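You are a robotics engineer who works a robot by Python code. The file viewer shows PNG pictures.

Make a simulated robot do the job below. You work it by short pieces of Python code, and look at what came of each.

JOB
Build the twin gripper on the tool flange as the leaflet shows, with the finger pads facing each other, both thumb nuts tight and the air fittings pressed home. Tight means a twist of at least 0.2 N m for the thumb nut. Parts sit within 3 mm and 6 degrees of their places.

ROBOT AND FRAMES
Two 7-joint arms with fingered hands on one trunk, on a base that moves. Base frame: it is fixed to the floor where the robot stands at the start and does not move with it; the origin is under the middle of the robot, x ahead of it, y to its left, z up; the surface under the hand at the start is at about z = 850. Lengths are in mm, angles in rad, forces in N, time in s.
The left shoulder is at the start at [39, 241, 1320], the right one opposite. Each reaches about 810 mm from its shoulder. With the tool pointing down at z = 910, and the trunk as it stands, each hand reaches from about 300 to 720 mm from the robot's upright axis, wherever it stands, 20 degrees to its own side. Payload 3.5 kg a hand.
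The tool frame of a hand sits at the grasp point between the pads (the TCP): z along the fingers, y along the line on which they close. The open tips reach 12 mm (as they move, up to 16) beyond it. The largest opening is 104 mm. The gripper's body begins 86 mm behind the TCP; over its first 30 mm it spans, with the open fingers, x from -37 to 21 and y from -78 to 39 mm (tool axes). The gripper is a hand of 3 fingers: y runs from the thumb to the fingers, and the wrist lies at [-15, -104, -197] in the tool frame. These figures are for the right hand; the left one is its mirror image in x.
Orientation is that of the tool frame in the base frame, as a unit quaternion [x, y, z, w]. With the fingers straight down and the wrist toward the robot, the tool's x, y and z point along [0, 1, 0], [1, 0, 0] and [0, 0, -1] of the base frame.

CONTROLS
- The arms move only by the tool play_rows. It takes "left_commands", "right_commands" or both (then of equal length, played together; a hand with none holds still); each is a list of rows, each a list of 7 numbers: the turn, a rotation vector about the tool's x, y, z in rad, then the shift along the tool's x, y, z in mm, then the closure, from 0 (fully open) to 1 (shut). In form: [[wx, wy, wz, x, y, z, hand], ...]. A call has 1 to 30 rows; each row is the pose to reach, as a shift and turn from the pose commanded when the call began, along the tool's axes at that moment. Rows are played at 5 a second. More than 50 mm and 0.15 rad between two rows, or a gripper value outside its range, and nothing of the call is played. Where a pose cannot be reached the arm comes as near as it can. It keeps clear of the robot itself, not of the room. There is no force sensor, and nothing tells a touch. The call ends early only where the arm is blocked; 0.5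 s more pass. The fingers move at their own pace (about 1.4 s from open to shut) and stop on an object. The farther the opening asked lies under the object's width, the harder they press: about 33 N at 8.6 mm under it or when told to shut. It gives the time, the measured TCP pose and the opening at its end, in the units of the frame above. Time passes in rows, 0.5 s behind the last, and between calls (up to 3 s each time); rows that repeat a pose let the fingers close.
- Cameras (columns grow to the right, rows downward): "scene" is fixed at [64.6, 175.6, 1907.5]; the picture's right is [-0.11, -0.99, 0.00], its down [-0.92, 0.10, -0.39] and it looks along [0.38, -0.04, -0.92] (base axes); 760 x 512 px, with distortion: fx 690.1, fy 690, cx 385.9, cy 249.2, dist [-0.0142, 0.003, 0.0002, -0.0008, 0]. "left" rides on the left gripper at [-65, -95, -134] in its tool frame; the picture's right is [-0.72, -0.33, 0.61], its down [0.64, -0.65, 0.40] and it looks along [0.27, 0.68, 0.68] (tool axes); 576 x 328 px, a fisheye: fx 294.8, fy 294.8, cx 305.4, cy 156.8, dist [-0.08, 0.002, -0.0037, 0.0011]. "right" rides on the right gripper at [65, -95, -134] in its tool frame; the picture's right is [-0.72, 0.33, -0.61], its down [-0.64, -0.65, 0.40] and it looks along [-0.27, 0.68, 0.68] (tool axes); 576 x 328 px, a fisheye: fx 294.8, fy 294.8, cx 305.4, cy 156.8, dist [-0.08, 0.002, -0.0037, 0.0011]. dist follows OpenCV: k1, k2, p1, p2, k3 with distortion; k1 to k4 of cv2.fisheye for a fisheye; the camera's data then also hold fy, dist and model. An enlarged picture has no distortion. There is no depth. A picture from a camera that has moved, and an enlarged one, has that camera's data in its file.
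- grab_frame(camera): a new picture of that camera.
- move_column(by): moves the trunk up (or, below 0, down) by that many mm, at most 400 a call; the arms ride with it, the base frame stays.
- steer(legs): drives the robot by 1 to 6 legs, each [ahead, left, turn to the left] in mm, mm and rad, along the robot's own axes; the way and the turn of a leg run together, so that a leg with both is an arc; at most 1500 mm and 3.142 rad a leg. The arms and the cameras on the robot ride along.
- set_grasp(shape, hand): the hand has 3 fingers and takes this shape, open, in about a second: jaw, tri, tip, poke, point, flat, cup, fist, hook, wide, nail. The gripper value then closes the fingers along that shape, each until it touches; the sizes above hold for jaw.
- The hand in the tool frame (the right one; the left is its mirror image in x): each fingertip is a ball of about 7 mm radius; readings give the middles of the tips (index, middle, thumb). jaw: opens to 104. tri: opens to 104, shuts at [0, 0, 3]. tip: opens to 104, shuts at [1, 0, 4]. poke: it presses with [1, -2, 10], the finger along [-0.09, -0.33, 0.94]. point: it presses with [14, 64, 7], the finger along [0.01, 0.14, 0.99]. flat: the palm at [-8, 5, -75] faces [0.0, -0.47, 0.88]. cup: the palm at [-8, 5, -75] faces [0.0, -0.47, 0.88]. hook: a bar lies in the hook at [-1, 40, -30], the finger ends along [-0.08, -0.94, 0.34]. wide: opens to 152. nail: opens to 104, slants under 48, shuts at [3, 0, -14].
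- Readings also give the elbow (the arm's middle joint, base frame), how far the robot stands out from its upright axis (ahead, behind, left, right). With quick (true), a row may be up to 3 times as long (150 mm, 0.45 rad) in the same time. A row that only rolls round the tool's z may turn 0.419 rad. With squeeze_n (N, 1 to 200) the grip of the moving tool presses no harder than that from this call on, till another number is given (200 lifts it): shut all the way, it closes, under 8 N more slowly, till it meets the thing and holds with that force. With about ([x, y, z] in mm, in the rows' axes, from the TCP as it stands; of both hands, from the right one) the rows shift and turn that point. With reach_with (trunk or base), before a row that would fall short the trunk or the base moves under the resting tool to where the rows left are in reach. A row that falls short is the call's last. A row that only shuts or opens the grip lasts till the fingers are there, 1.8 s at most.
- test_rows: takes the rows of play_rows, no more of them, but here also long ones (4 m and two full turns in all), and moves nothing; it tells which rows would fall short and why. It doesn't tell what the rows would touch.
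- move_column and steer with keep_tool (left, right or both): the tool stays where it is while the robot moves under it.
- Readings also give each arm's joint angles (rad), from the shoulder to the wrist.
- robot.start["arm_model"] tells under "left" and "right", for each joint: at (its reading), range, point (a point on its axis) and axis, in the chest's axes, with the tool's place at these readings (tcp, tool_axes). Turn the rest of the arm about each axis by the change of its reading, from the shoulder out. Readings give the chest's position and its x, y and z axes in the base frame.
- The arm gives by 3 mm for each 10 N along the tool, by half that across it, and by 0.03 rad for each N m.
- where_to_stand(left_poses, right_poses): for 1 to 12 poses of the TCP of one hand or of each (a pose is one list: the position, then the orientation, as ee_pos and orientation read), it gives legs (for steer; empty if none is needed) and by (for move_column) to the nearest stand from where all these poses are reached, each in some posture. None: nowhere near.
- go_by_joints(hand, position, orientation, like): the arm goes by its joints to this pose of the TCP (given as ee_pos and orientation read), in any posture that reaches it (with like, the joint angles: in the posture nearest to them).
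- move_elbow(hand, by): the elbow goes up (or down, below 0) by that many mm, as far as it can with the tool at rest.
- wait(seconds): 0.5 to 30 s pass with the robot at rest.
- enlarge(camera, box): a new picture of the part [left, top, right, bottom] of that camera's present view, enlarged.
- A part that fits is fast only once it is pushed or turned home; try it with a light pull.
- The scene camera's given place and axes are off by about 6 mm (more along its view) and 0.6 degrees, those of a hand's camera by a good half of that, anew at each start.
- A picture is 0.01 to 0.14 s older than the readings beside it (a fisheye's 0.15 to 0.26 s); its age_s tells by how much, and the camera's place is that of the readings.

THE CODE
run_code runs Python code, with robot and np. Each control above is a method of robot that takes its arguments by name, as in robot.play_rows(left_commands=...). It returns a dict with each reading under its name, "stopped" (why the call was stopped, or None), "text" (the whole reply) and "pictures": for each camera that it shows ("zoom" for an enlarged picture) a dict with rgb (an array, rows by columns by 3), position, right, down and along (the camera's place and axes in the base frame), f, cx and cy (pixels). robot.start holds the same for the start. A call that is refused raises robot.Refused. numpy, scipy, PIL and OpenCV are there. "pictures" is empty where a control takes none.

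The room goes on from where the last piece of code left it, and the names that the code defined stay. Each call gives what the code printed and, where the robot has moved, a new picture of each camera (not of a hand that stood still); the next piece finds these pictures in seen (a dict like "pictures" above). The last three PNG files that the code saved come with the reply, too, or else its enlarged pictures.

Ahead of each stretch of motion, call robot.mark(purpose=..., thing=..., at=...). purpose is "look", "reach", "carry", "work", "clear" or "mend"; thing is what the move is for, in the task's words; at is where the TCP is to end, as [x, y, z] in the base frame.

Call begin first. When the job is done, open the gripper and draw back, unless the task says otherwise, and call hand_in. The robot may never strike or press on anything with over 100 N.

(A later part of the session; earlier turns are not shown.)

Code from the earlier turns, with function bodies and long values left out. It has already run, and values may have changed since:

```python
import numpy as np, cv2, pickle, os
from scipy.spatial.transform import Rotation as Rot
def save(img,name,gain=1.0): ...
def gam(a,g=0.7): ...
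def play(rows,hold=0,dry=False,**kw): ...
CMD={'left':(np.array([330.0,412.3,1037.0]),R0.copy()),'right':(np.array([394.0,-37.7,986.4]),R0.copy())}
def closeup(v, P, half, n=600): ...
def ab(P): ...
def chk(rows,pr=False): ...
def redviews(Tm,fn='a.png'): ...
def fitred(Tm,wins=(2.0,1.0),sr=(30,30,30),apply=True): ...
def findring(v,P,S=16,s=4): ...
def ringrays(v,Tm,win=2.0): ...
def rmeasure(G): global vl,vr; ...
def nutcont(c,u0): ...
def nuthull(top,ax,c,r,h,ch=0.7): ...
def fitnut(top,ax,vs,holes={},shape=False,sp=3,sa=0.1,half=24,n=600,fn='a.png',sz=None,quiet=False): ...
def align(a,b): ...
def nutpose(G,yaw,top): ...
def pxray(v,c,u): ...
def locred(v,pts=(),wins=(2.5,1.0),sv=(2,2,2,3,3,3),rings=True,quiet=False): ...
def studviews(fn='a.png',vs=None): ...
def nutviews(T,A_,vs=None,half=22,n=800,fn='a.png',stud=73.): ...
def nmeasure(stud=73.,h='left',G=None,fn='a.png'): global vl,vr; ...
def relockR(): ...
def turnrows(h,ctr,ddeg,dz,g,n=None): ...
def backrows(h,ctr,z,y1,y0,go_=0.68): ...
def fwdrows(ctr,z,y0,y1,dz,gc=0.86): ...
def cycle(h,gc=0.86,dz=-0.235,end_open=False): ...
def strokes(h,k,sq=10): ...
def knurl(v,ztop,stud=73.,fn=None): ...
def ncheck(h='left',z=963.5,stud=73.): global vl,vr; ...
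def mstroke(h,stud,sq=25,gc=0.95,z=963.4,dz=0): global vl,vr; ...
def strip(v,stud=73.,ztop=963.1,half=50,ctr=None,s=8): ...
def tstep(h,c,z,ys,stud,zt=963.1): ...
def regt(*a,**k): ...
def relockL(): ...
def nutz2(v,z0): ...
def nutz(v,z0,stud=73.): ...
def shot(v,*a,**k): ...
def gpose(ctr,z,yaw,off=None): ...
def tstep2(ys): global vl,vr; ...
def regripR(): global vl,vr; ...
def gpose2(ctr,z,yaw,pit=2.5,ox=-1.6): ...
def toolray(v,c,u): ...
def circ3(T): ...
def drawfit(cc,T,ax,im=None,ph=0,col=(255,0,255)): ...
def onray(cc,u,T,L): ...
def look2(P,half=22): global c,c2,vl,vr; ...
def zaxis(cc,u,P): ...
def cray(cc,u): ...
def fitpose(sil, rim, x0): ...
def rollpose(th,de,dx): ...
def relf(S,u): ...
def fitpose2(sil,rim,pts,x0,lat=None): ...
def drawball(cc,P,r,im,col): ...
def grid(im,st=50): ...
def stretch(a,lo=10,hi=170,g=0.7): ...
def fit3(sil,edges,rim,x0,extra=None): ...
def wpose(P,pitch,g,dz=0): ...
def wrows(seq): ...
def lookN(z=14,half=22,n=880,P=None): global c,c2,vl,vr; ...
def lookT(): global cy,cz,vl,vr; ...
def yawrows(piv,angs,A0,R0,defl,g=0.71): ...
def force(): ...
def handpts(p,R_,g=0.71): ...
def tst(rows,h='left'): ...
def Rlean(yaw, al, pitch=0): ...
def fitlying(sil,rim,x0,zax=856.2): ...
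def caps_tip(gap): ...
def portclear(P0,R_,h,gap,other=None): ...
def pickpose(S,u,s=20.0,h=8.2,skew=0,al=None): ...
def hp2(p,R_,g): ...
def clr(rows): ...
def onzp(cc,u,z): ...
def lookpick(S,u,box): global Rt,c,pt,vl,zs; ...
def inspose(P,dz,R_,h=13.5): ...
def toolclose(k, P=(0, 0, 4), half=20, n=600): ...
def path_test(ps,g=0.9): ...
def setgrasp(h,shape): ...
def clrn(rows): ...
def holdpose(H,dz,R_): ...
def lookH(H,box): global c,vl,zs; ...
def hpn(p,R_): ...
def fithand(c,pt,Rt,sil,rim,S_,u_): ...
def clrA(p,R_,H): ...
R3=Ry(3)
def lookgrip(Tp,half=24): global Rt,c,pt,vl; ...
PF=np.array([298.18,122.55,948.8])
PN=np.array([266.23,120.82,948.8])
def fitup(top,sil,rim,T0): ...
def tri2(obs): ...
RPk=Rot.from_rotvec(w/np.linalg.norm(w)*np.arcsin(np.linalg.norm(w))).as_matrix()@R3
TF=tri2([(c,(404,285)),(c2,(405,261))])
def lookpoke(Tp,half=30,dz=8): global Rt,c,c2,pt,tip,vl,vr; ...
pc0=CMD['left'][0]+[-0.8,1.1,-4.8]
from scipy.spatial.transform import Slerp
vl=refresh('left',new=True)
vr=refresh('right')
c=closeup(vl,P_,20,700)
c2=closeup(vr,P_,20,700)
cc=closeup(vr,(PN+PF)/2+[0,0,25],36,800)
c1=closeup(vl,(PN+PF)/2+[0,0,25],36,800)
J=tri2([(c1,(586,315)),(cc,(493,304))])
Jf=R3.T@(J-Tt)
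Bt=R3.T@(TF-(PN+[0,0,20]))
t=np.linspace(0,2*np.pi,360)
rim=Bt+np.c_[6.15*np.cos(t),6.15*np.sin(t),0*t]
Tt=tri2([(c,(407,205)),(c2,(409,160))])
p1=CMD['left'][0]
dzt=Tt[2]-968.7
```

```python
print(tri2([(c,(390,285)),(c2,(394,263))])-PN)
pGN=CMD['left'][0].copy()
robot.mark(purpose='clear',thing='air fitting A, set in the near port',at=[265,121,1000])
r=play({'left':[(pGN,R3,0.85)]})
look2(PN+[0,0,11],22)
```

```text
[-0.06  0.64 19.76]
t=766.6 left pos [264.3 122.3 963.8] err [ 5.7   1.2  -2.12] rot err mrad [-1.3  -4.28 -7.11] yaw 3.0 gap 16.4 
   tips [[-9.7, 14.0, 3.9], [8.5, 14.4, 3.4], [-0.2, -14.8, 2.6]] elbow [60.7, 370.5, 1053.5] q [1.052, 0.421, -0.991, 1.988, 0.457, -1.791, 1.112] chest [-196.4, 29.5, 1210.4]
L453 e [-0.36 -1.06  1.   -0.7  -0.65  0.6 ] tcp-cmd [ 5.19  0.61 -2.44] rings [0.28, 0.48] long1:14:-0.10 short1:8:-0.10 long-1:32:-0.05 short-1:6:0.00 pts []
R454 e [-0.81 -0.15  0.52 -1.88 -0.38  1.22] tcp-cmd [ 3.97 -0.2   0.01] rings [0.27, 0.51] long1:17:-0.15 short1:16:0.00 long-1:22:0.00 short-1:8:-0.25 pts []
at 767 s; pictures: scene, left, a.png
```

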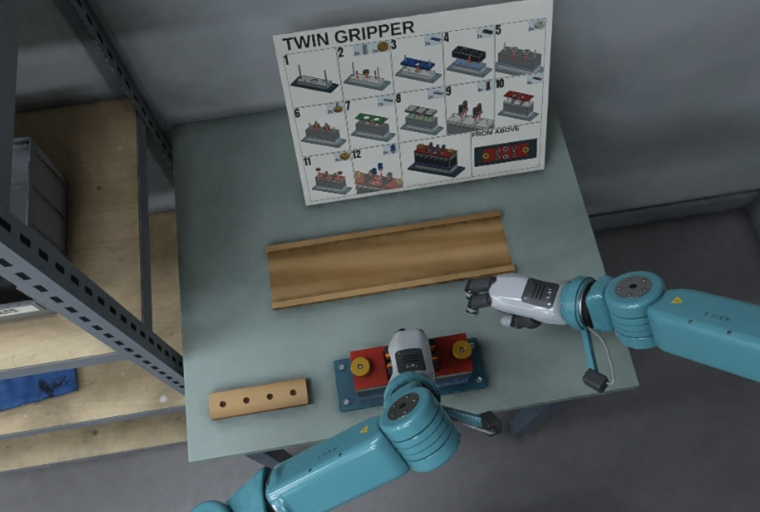

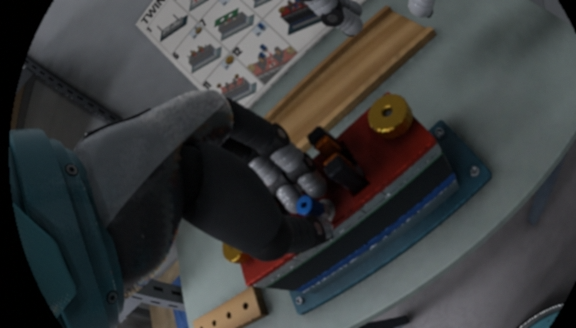

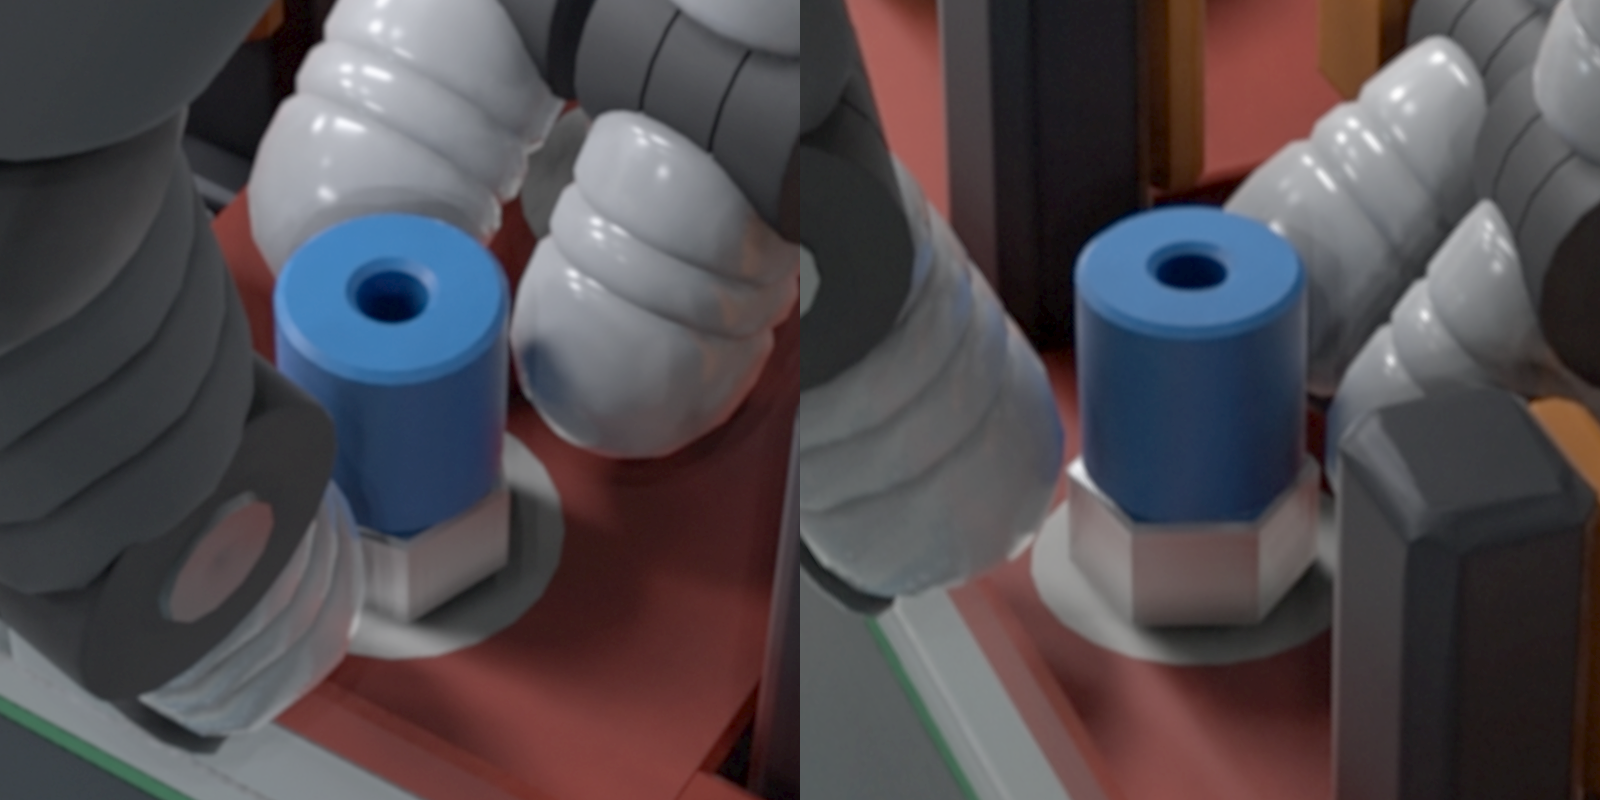

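```python
TN=tri2([(c,(392,290)),(c2,(392,265))]); print(TN-PN)
pcA=pc0+(TN-TF)+[-0.7,0,0]; print(pc0,pcA)
sl=Slerp([0,1],Rot.from_matrix([R3,RPk]))
pa=pGN+[0,0,21]; pb=np.r_[pcA[:2],1002.]
L_=[(pGN+[0,0,4],R3,0.85),(pGN+[0,0,12],R3,0.85),(pa,R3,0.85)]+[(pa*(1-k)+pb*k,sl(k2).as_matrix(),0.85) for k,k2 in ((0.4,0.25),(0.7,0.55),(0.9,0.85),(1,1))]
t_=tst(L_); print(t_[:80],chk(L_))
if t_.startswith('every row'):
    r=play({'left':L_})
    robot.mark(purpose='reach',thing='top of air fitting A in the near port, with one finger',at=list(np.round(pcA+[5,-0.5,-2],1)))
    setgrasp('left','poke')
    r=play({'left':[(np.r_[pcA[:2],z_],RPk,0.0) for z_ in (1000.5,997,992,987,983.5,982.5)]})
    lookpoke(TN,24,2)
```

```text
[-0.33  0.3  19.85]
[292.11 125.74 978.7 ] [258.84 124.36 978.58]
every row is in reach
left fingertips at the last pose, as now bent (base frame) (7, np.float64(302.0), np.float64(360.0), np.float64(219.0), np.float64(327.0))
t=768.5 left pos [264.  125.5 998.6] err [ 5.16  1.14 -3.4 ] rot err mrad [ 0.27 -3.85 -6.2 ] yaw 3.9 gap 18.3 
   tips [[-7.6, 14.5, 3.7], [8.5, 14.4, 3.4], [2.0, -16.1, 2.0]] elbow [42.7, 404.1, 1041.1] q [0.993, 0.532, -1.058, 2.236, 0.152, -1.686, 1.241] chest [-196.2, 29.4, 1210.0]
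None [[-1.9, 5.6, 5.5], [9.4, -2.5, -45.4], [-9.8, 1.1, -38.9]] 0.0
t=771.6 left pos [265.3 124.6 980. ] err [ 6.46  0.24 -2.5 ] rot err mrad [ 4.49 -5.13 -5.42] yaw 3.9 gap 0.0 
   tips [[-2.4, 0.7, 2.9], [8.7, -4.4, -46.8], [-5.9, -3.5, -41.3]] elbow [33.0, 404.6, 1034.4] q [0.956, 0.541, -1.08, 2.215, 0.108, -1.642, 1.253] chest [-196.3, 29.5, 1210.0]
L456 e [ 0.55 -1.3   2.22 -0.16 -0.13  0.23] tcp-cmd [ 4.83 -0.13 -1.01] rings [0.48, 0.71] long1:10:0.05 short1:8:0.00 long-1:40:-0.02 short-1:6:-0.02 pts [0.07]
tip-top [-0.51  0.56 10.56] force [ 5.  4. -1.]
at 772 s; pictures: scene, left, a.png
```

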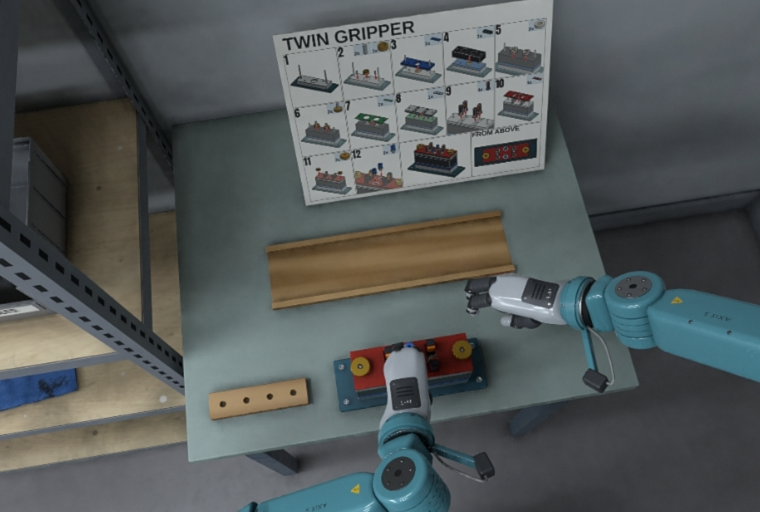

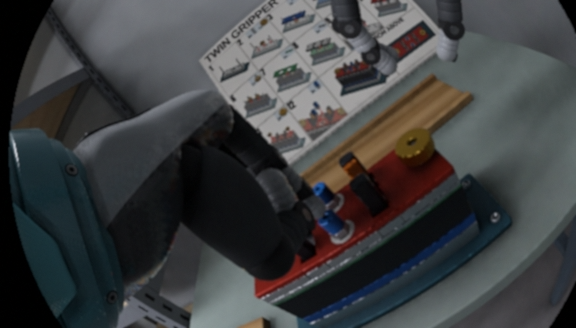

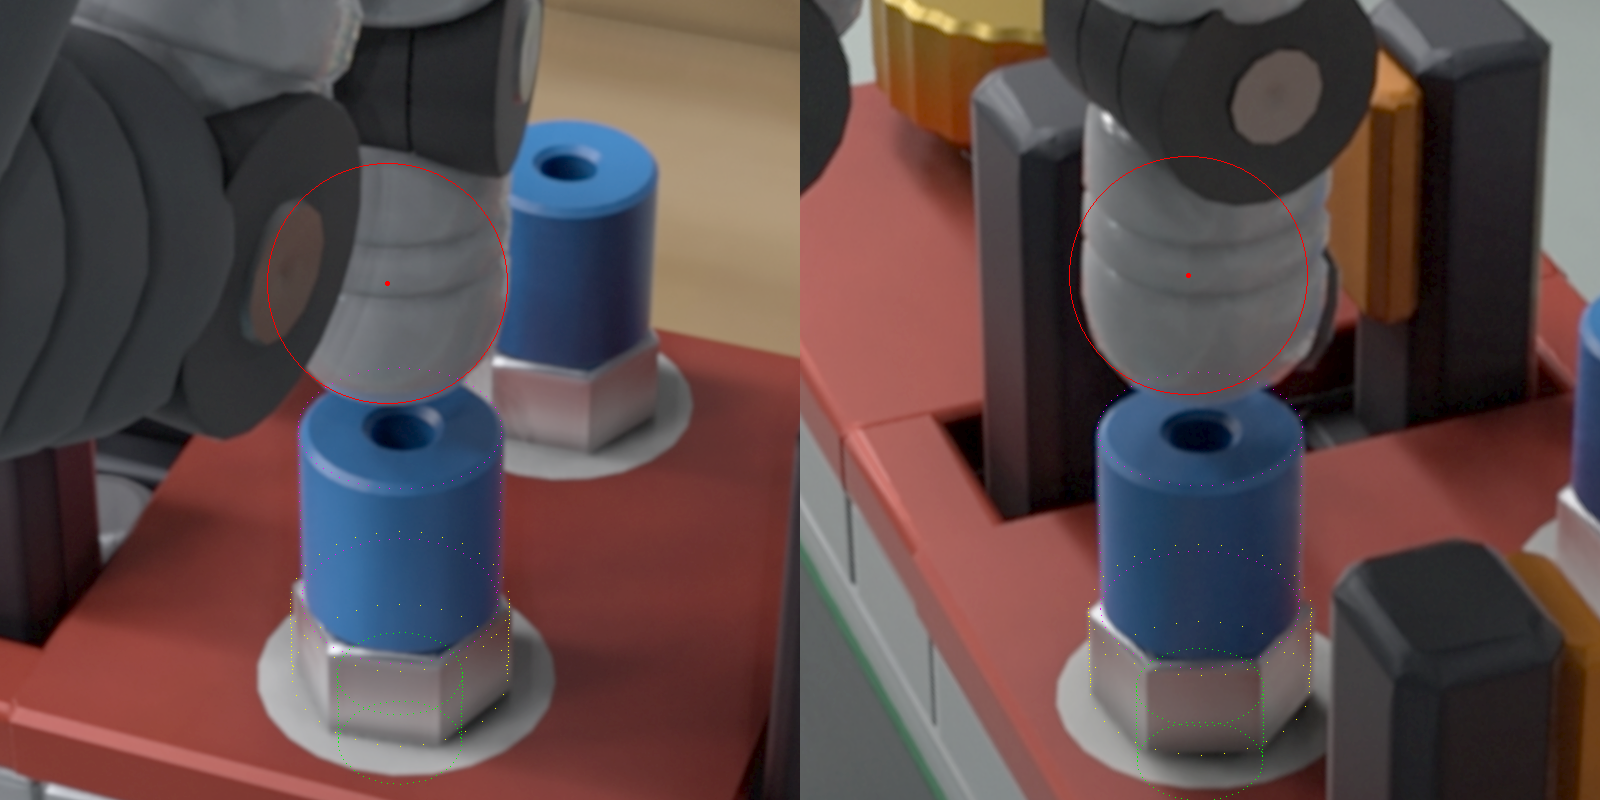

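```python
tv=tri2([(c,(390,286)),(c2,(402,284))]); e=tv-TN; print(e)
robot.mark(purpose='work',thing='press air fitting A home in the near port',at=[265,123,976])
pcA=CMD['left'][0]-np.r_[e[0]+0.2,e[1],e[2]-6.6]
r=play({'left':[(pcA+[0,0,1.5],RPk,0.0),(pcA+[0,0,-0.5],RPk,0.0),(pcA+[0.1,-0.1,-2.2],RPk,0.0),(pcA+[0.3,-0.15,-3.7],RPk,0.0)]})
lookpoke(TN,24,2)
```

```text
[0.42 0.81 9.69]
t=772.6 left pos [264.  124.1 977.3] err [5.48 0.7  1.59] rot err mrad [ -1.23 -11.03  -4.72] yaw 3.9 gap 0.0 
   tips [[-2.0, -1.0, 2.4], [8.7, -4.4, -46.8], [-5.9, -3.5, -41.3]] elbow [33.0, 402.4, 1033.0] q [0.946, 0.539, -1.084, 2.213, 0.093, -1.634, 1.258] chest [-196.9, 29.5, 1210.2]
L458 e [ 0.46 -0.8   0.4  -0.54 -0.03  0.72] tcp-cmd [ 4.65 -0.07  1.91] rings [0.48, 0.72] long1:10:0.05 short1:8:-0.05 long-1:40:-0.05 short-1:6:-0.02 pts [0.07]
tip-top [-2.79 -0.01  6.57] force [ 3.  7. 13.]
at 773 s; pictures: scene, a.png
```

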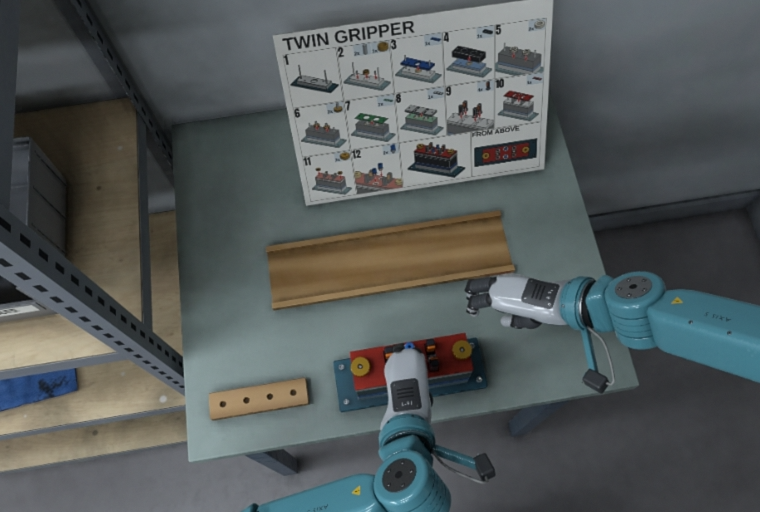

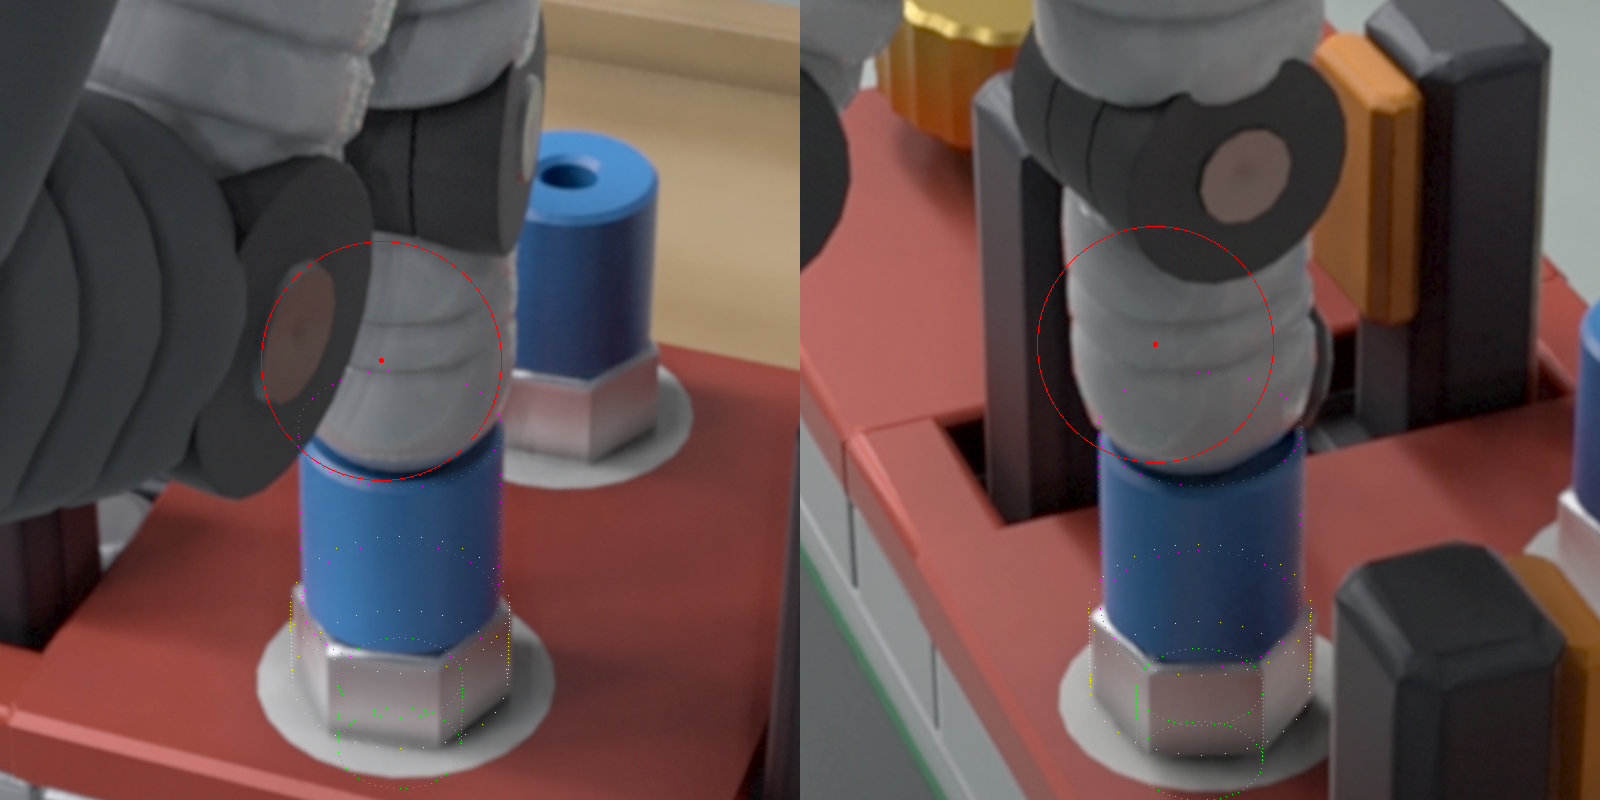

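```python
p1=CMD['left'][0]
r=play({'left':[(p1+np.array([0,-0.55,-8.5])*k,RPk,0.0) for k in (0.22,0.45,0.68,0.88,1.0)]})
lookpoke(TN,24,2)
```

```text
t=773.8 left pos [263.5 123.8 976.9] err [4.98 0.95 9.69] rot err mrad [ -5.45 -21.06  -3.59] yaw 3.9 gap 0.0 
   tips [[-1.8, 0.8, 3.7], [8.7, -4.4, -46.8], [-5.9, -3.5, -41.3]] elbow [32.8, 404.5, 1032.1] q [0.937, 0.543, -1.086, 2.213, 0.077, -1.623, 1.264] chest [-198.2, 30.4, 1211.6]
L460 e [ 0.44 -0.93  0.89  0.47  0.9   0.24] tcp-cmd [4.63 0.32 9.82] rings [0.51, 0.72] long1:11:0.10 short1:8:-0.05 long-1:40:0.00 short-1:6:-0.05 pts [0.08]
tip-top [-0.65  0.02  5.39] force [ 8.  6. 42.]
at 774 s; pictures: scene, a.png
```

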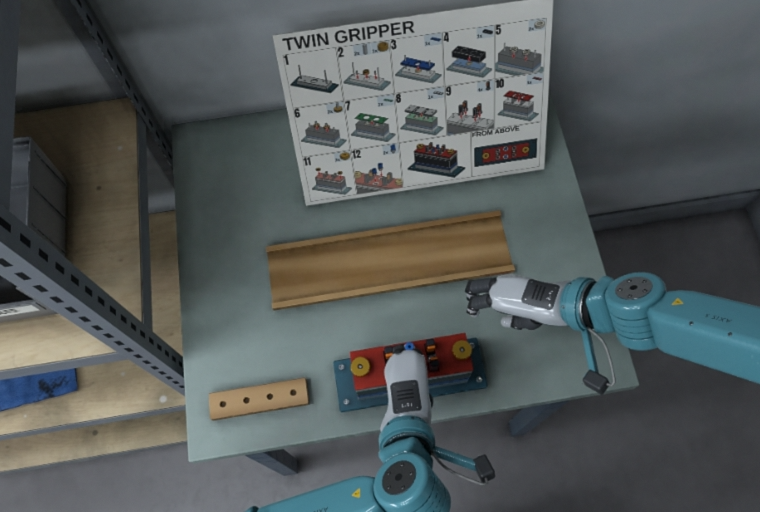

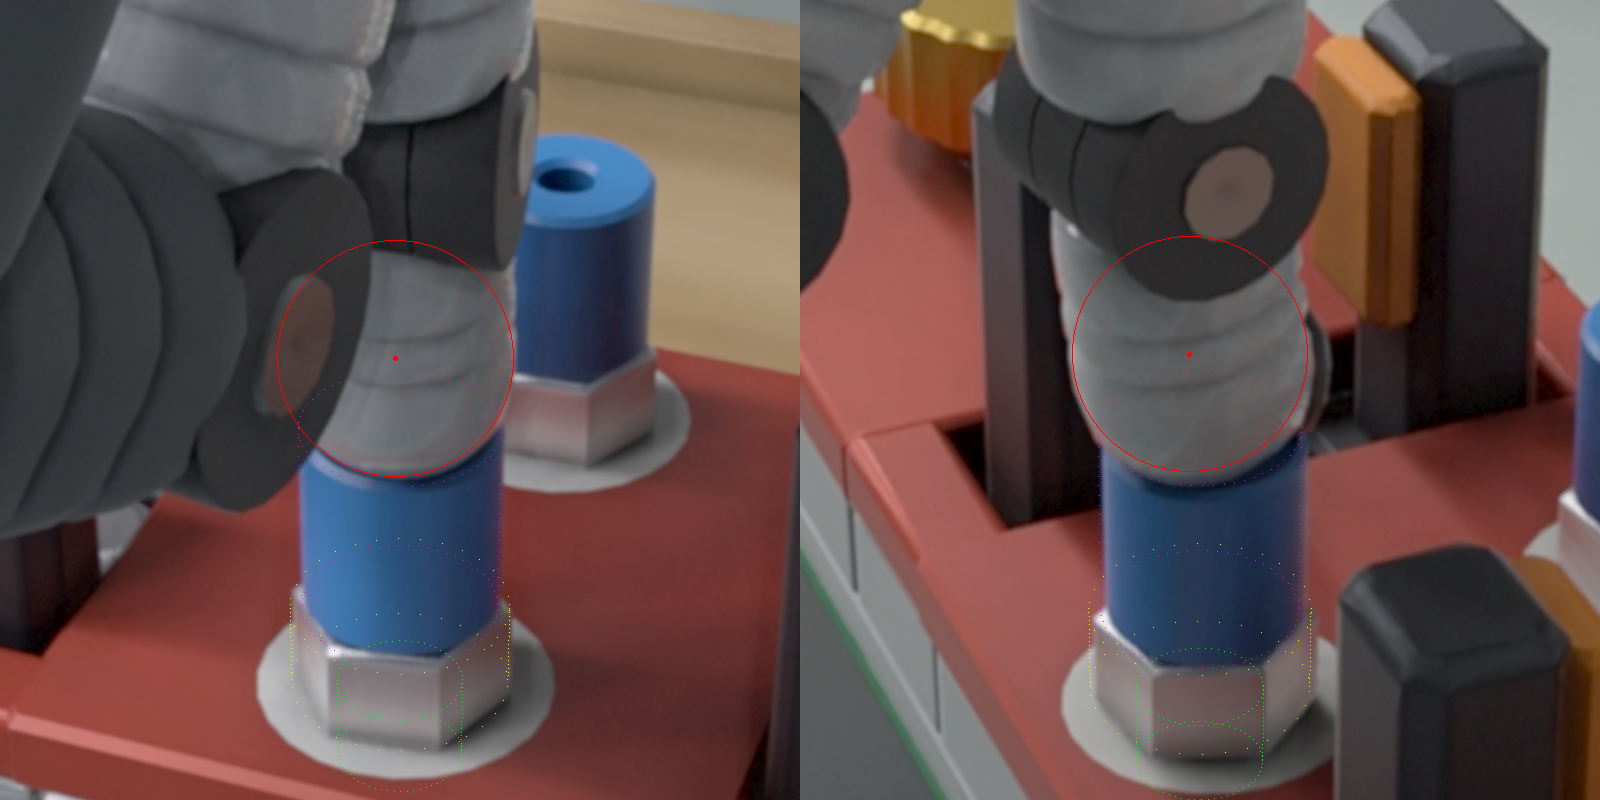

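```python
robot.mark(purpose='reach',thing='air fitting A, to try it with a light pull',at=[264,122,965])
pG=pGN+[0,-0.5,1.0]
L_=[(pcA+[0,0,-6],RPk,0.0),(pcA+[0,0,1],RPk,0.0),(pcA+[0,0,7],RPk,0.0)]
sl=Slerp([0,1],Rot.from_matrix([RPk,R3]))
for k in (0.3,0.65,1.0): L_.append(((pcA+[0,0,7])*(1-k)+np.r_[pG[:2],999.]*k,sl(k).as_matrix(),0.0))
r=play({'left':L_})
setgrasp('left','tri')
# the fingers pass over the far fitting: close them before going down
L_=[(np.r_[pG[:2],z_],R3,g_) for z_,g_ in ((998.5,0.16),(997.5,0.32),(996,0.48),(994,0.64),(992,0.78),(989.5,0.85),(987,0.85))]
r=play({'left':L_},squeeze_n=30)
look2((PN+PF)/2+[0,0,22],36)
```

```text
t=775.4 left pos [263.4 119.2 995.3] err [ 4.8 -1.4 -3.7] rot err mrad [ 1.45 -1.38 -7.11] yaw 3.0 gap 0.0 
   tips [[-1.8, 0.8, 3.7], [8.7, -4.4, -46.8], [-5.9, -3.5, -41.3]] elbow [73.7, 362.5, 1065.2] q [1.119, 0.394, -0.951, 1.998, 0.517, -1.871, 1.103] chest [-196.5, 28.3, 1209.5]
None [[-5.9, 55.5, 4.3], [9.3, 53.2, 4.3], [-1.0, -57.4, 2.0]] 93.9
t=778.7 left pos [264.1 121.2 983.9] err [ 5.5  0.6 -3.1] rot err mrad [ 1.52 -4.2  -4.28] yaw 3.0 gap 15.1 
   tips [[-9.3, 14.7, 4.4], [9.1, 14.0, 3.9], [-0.2, -16.1, 2.9]] elbow [71.6, 368.4, 1059.8] q [1.093, 0.407, -0.965, 1.998, 0.494, -1.843, 1.107] chest [-196.7, 28.7, 1209.5]
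L461 e [ 0.53  0.   -0.75 -1.25 -1.27  1.33] tcp-cmd [ 4.93  0.57 -2.72] rings [0.68, 0.66] long1:15:-0.05 short1:10:0.00 long-1:40:-0.10 short-1:6:0.00 pts [0.02, 0.04]
R462 e [ 0.57  0.04  0.31 -1.55 -1.17  0.4 ] tcp-cmd [ 3.95 -0.07 -0.05] rings [0.37, 0.51] long1:15:-0.15 short1:16:0.00 long-1:29:0.00 short-1:7:-0.25 pts []
at 779 s; pictures: scene, left, a.png
```

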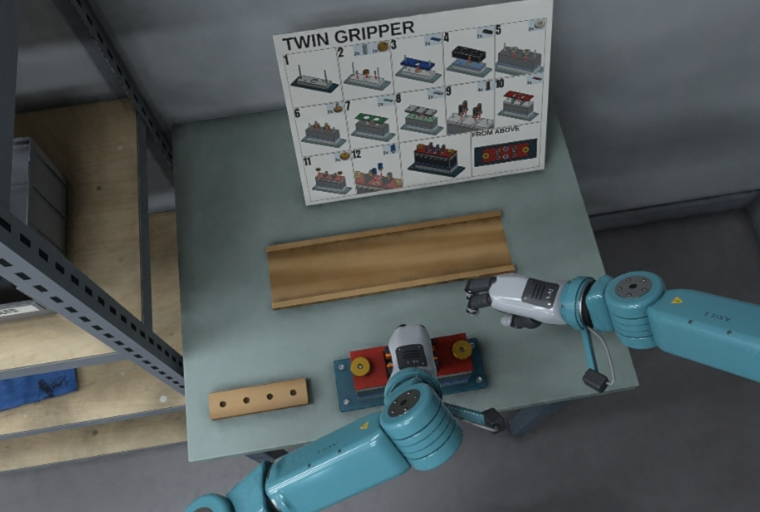

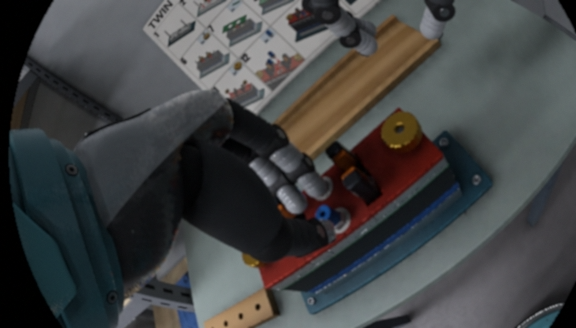

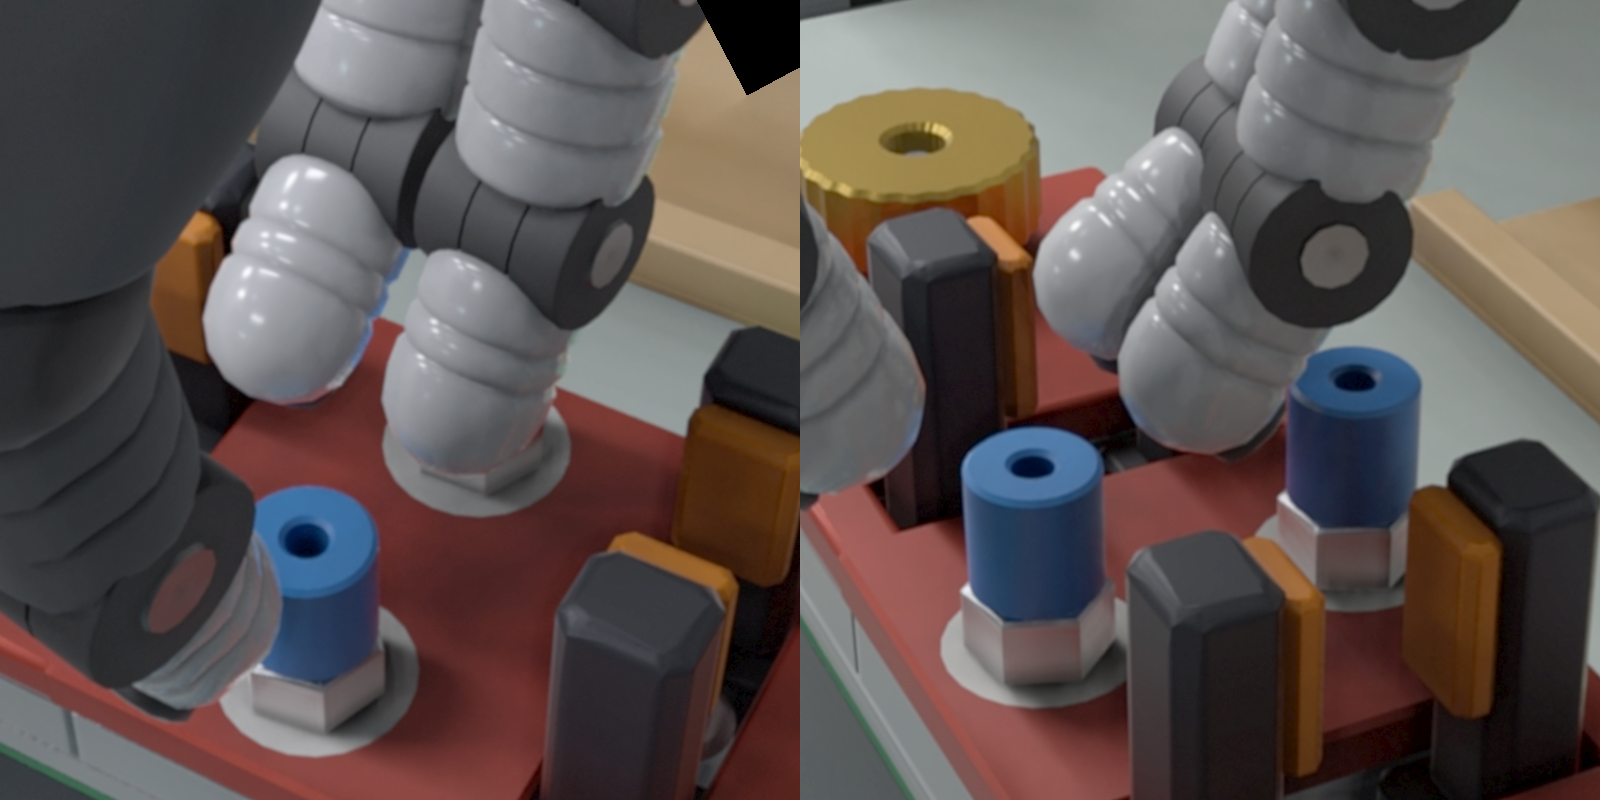

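```python
p1=pG+[0.2,0.1,0.3]
r=play({'left':[(np.r_[p1[:2],z_],R3,0.85) for z_ in (982,975.5,970,p1[2])]},squeeze_n=7)
robot.mark(purpose='work',thing='light pull on air fitting A to test that it is home',at=[264,121,968])
r=play({'left':[(p1,R3,0.95)]},squeeze_n=7)
look2(PN+[0,0,11],22); cA,cA2=c,c2
r=play({'left':[(p1+[0,0,2],R3,0.95),(p1+[0,0,4.5],R3,0.95)]})
look2(PN+[0,0,11],22)
save(np.vstack([np.hstack([gam(cA['rgb'],0.6),gam(cA2['rgb'],0.6)])[100:700],np.hstack([gam(c['rgb'],0.6),gam(c2['rgb'],0.6)])[100:700]]),'a.png')
```

```text
t=779.9 left pos [265.9 120.4 969.1] err [ 7.1  -0.3   1.88] rot err mrad [ -1.01 -15.59  -4.28] yaw 3.0 gap 16.0 
   tips [[-8.8, 14.2, 4.4], [8.3, 13.9, 2.8], [-0.2, -16.1, 2.9]] elbow [67.5, 369.1, 1053.8] q [1.077, 0.419, -1.0, 1.991, 0.464, -1.798, 1.124] chest [-197.6, 29.5, 1210.1]
t=781.1 left pos [264.5 121.2 965.6] err [ 5.7   0.5  -1.62] rot err mrad [ 0.15 -5.65 -4.28] yaw 3.0 gap 8.9 
   tips [[-8.3, 10.3, 2.7], [8.8, 8.8, 2.5], [-0.6, -10.1, 2.7]] elbow [62.5, 369.0, 1052.6] q [1.072, 0.421, -1.002, 1.99, 0.468, -1.798, 1.124] chest [-197.3, 29.7, 1209.9]
L463 e [ 0.22 -0.02  1.05 -1.23 -1.18  1.53] tcp-cmd [ 4.82  0.03 -0.77] rings [0.23, 0.46] long1:14:-0.10 short1:9:-0.10 long-1:40:-0.02 short-1:7:0.00 pts []
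R464 e [ 0.52 -0.18  0.32 -1.75 -1.07  0.31] tcp-cmd [ 3.54 -0.14  0.28] rings [0.24, 0.48] long1:17:-0.10 short1:16:0.00 long-1:23:0.00 short-1:7:-0.25 pts []
t=781.9 left pos [263.5 121.2 969.7] err [ 4.7   0.5  -2.02] rot err mrad [-1.23 -7.1  -7.11] yaw 3.0 gap 8.5 
   tips [[-7.6, 10.1, 3.6], [8.8, 8.8, 2.5], [-0.6, -10.1, 2.7]] elbow [69.4, 370.9, 1056.5] q [1.077, 0.419, -0.995, 1.991, 0.476, -1.805, 1.122] chest [-196.3, 28.3, 1210.9]
L465 e [ 0.35 -0.28 -0.49 -1.68 -1.03  0.77] tcp-cmd [ 5.17 -0.04 -2.43] rings [0.33, 0.54] long1:14:-0.05 short1:9:-0.05 long-1:40:-0.05 short-1:6:0.05 pts []
R466 e [ 0.81 -0.26  0.13 -1.84 -1.    0.22] tcp-cmd [ 4.1  -0.43 -0.07] rings [0.32, 0.51] long1:17:-0.15 short1:16:0.00 long-1:29:0.00 short-1:7:-0.25 pts []
at 782 s; pictures: scene, left, a.png
```

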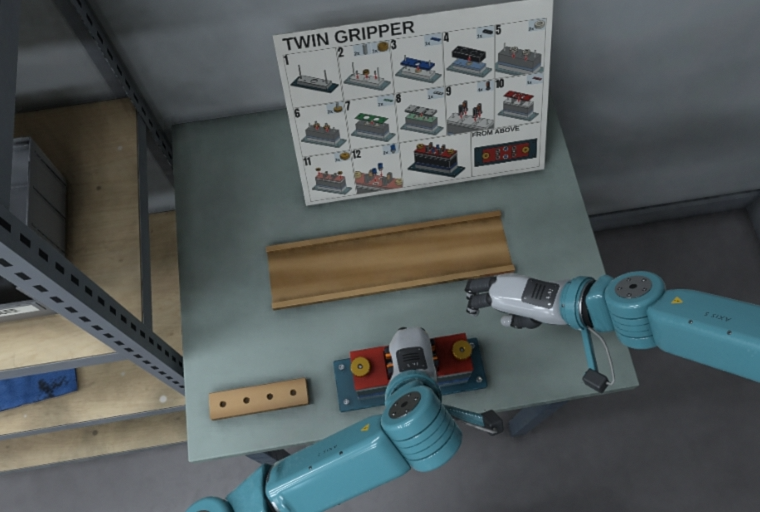

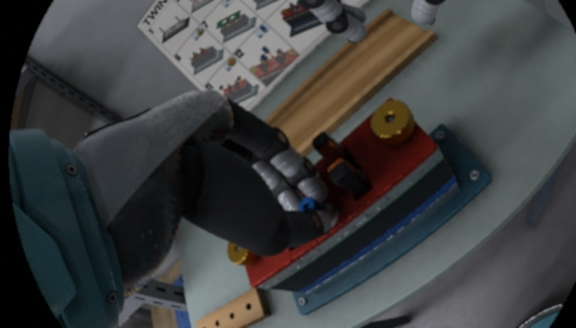

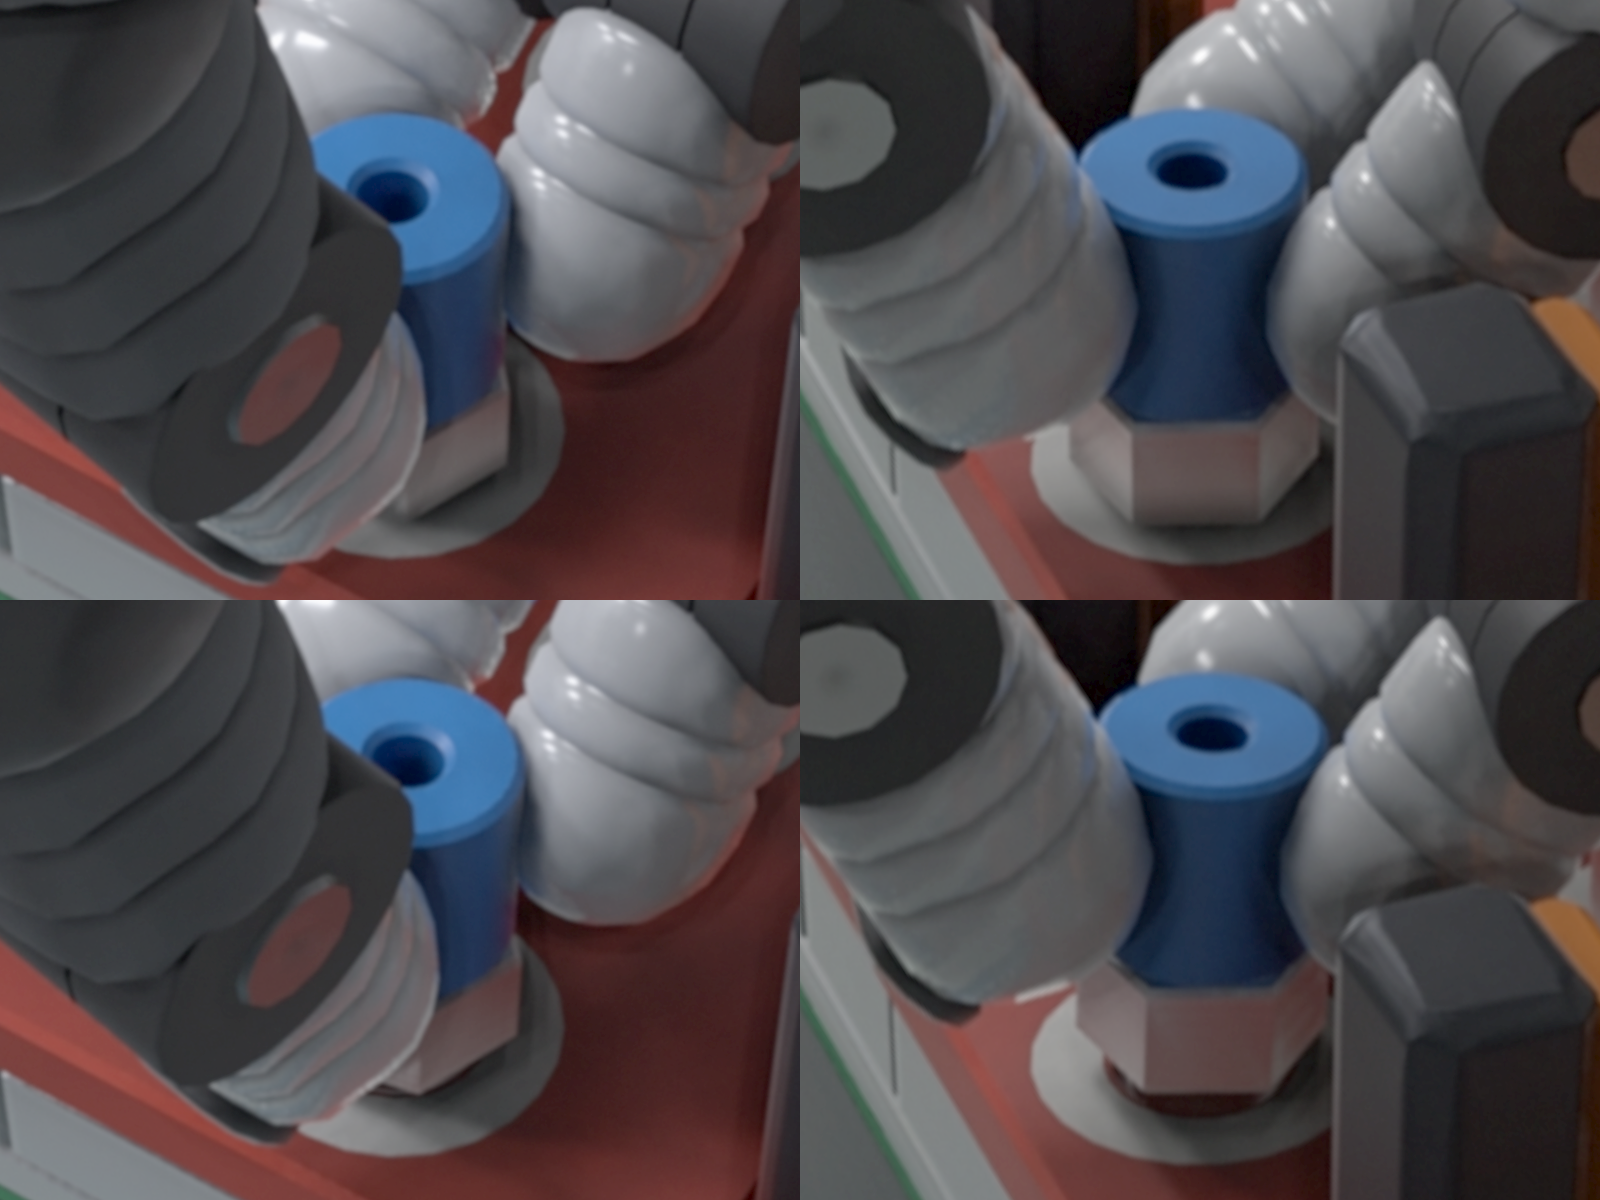

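```python
print('A top now',tri2([(c,(408,255)),(c2,(413,228))])-PN)
robot.mark(purpose='mend',thing='air fitting A was not fast: seat it and press it home again',at=[264,121,966])
r=play({'left':[(p1+[-0.3,0,2],R3,0.95),(p1+[-0.3,0,-0.3],R3,0.95)]})
look2(PN+[0,0,11],22)
```

```text
A top now [ 0.72 -0.01 22.14]
t=782.8 left pos [264.6 120.7 964.3] err [ 6.1  -0.   -2.62] rot err mrad [ 0.22 -8.48 -7.11] yaw 3.0 gap 7.2 
   tips [[-9.2, 10.3, 4.4], [8.8, 8.8, 2.5], [-0.5, -10.4, 3.0]] elbow [66.2, 369.8, 1052.6] q [1.07, 0.419, -1.0, 1.99, 0.466, -1.796, 1.124] chest [-196.7, 28.5, 1211.0]
L467 e [-1.   -0.66  0.73 -0.73 -0.53  0.81] tcp-cmd [ 5.18 -0.2  -0.55] rings [0.29, 0.38] long1:14:-0.10 short1:9:-0.10 long-1:40:-0.05 short-1:6:0.00 pts []
R468 e [ 0.64 -0.02  0.26 -1.54 -0.99  0.38] tcp-cmd [3.73 0.06 0.11] rings [0.28, 0.44] long1:17:-0.05 short1:16:0.00 long-1:23:0.00 short-1:8:-0.17 pts []
at 783 s; pictures: scene, left, a.png
```

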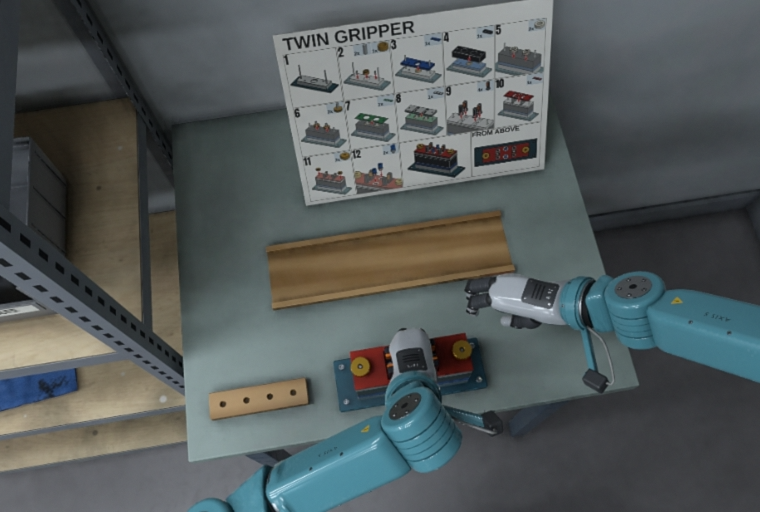

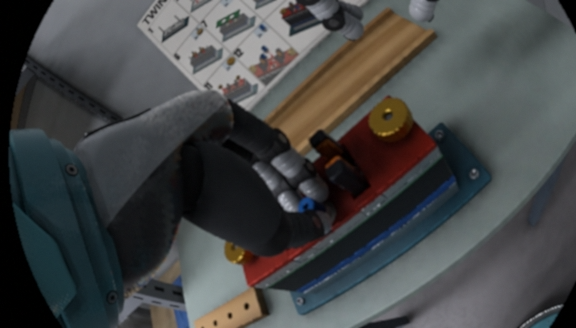

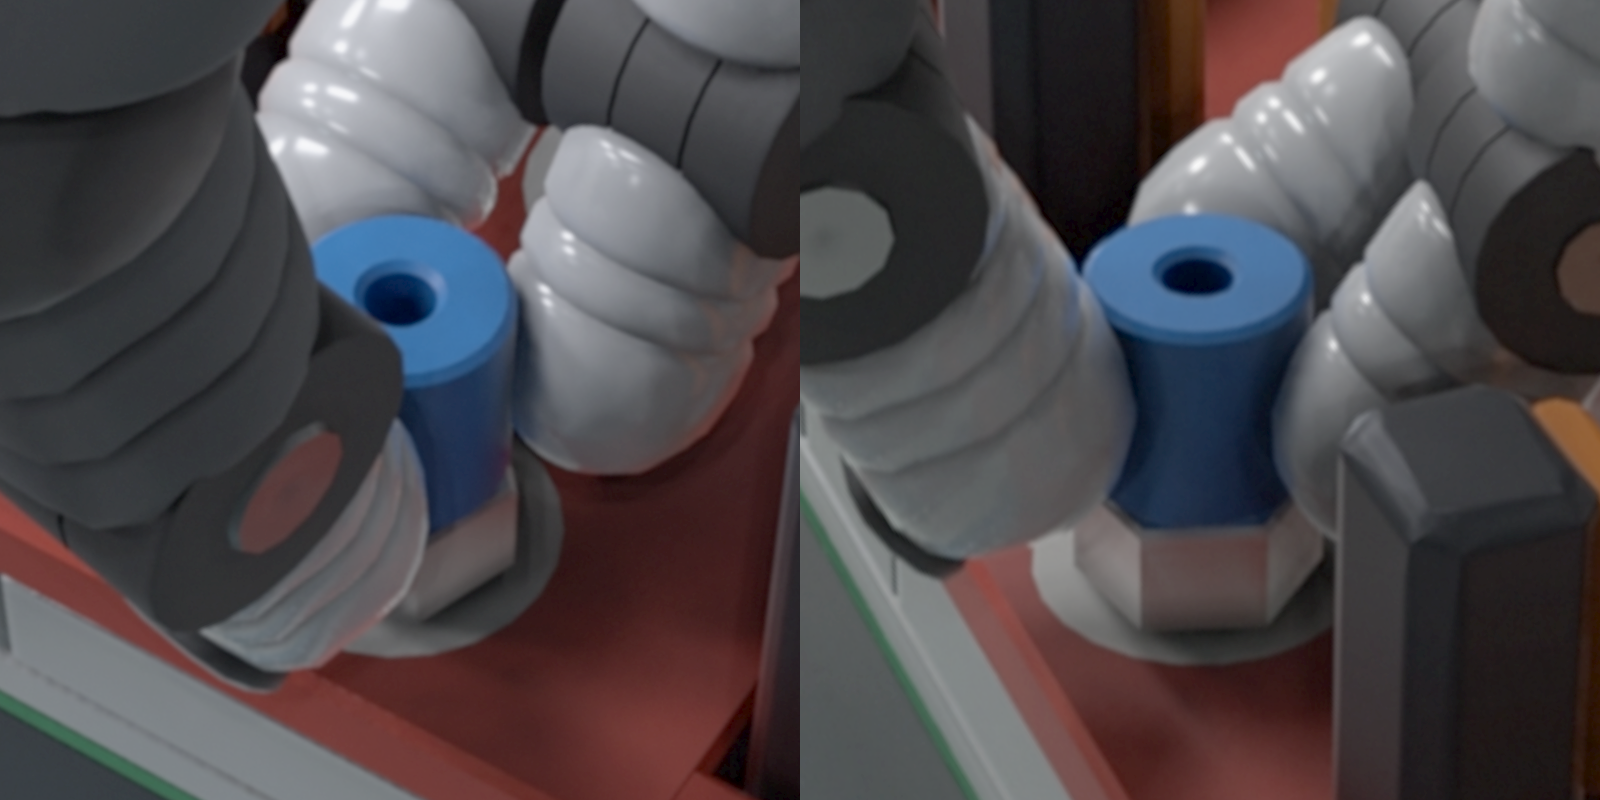

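```python
print(tri2([(c,(400,292)),(c2,(397,270))])-PN)
cc=closeup(vr,PF+[-10,0,20],24,800); c1=closeup(vl,PF+[-10,0,20],24,800)
save(np.hstack([np.array(grid(drawfit(c1,TF,[0,0,-1]))),np.array(grid(drawfit(cc,TF,[0,0,-1])))]),'a.png')
```

```text
[-0.15 -0.08 19.78]
at 783 s; pictures: a.png
```

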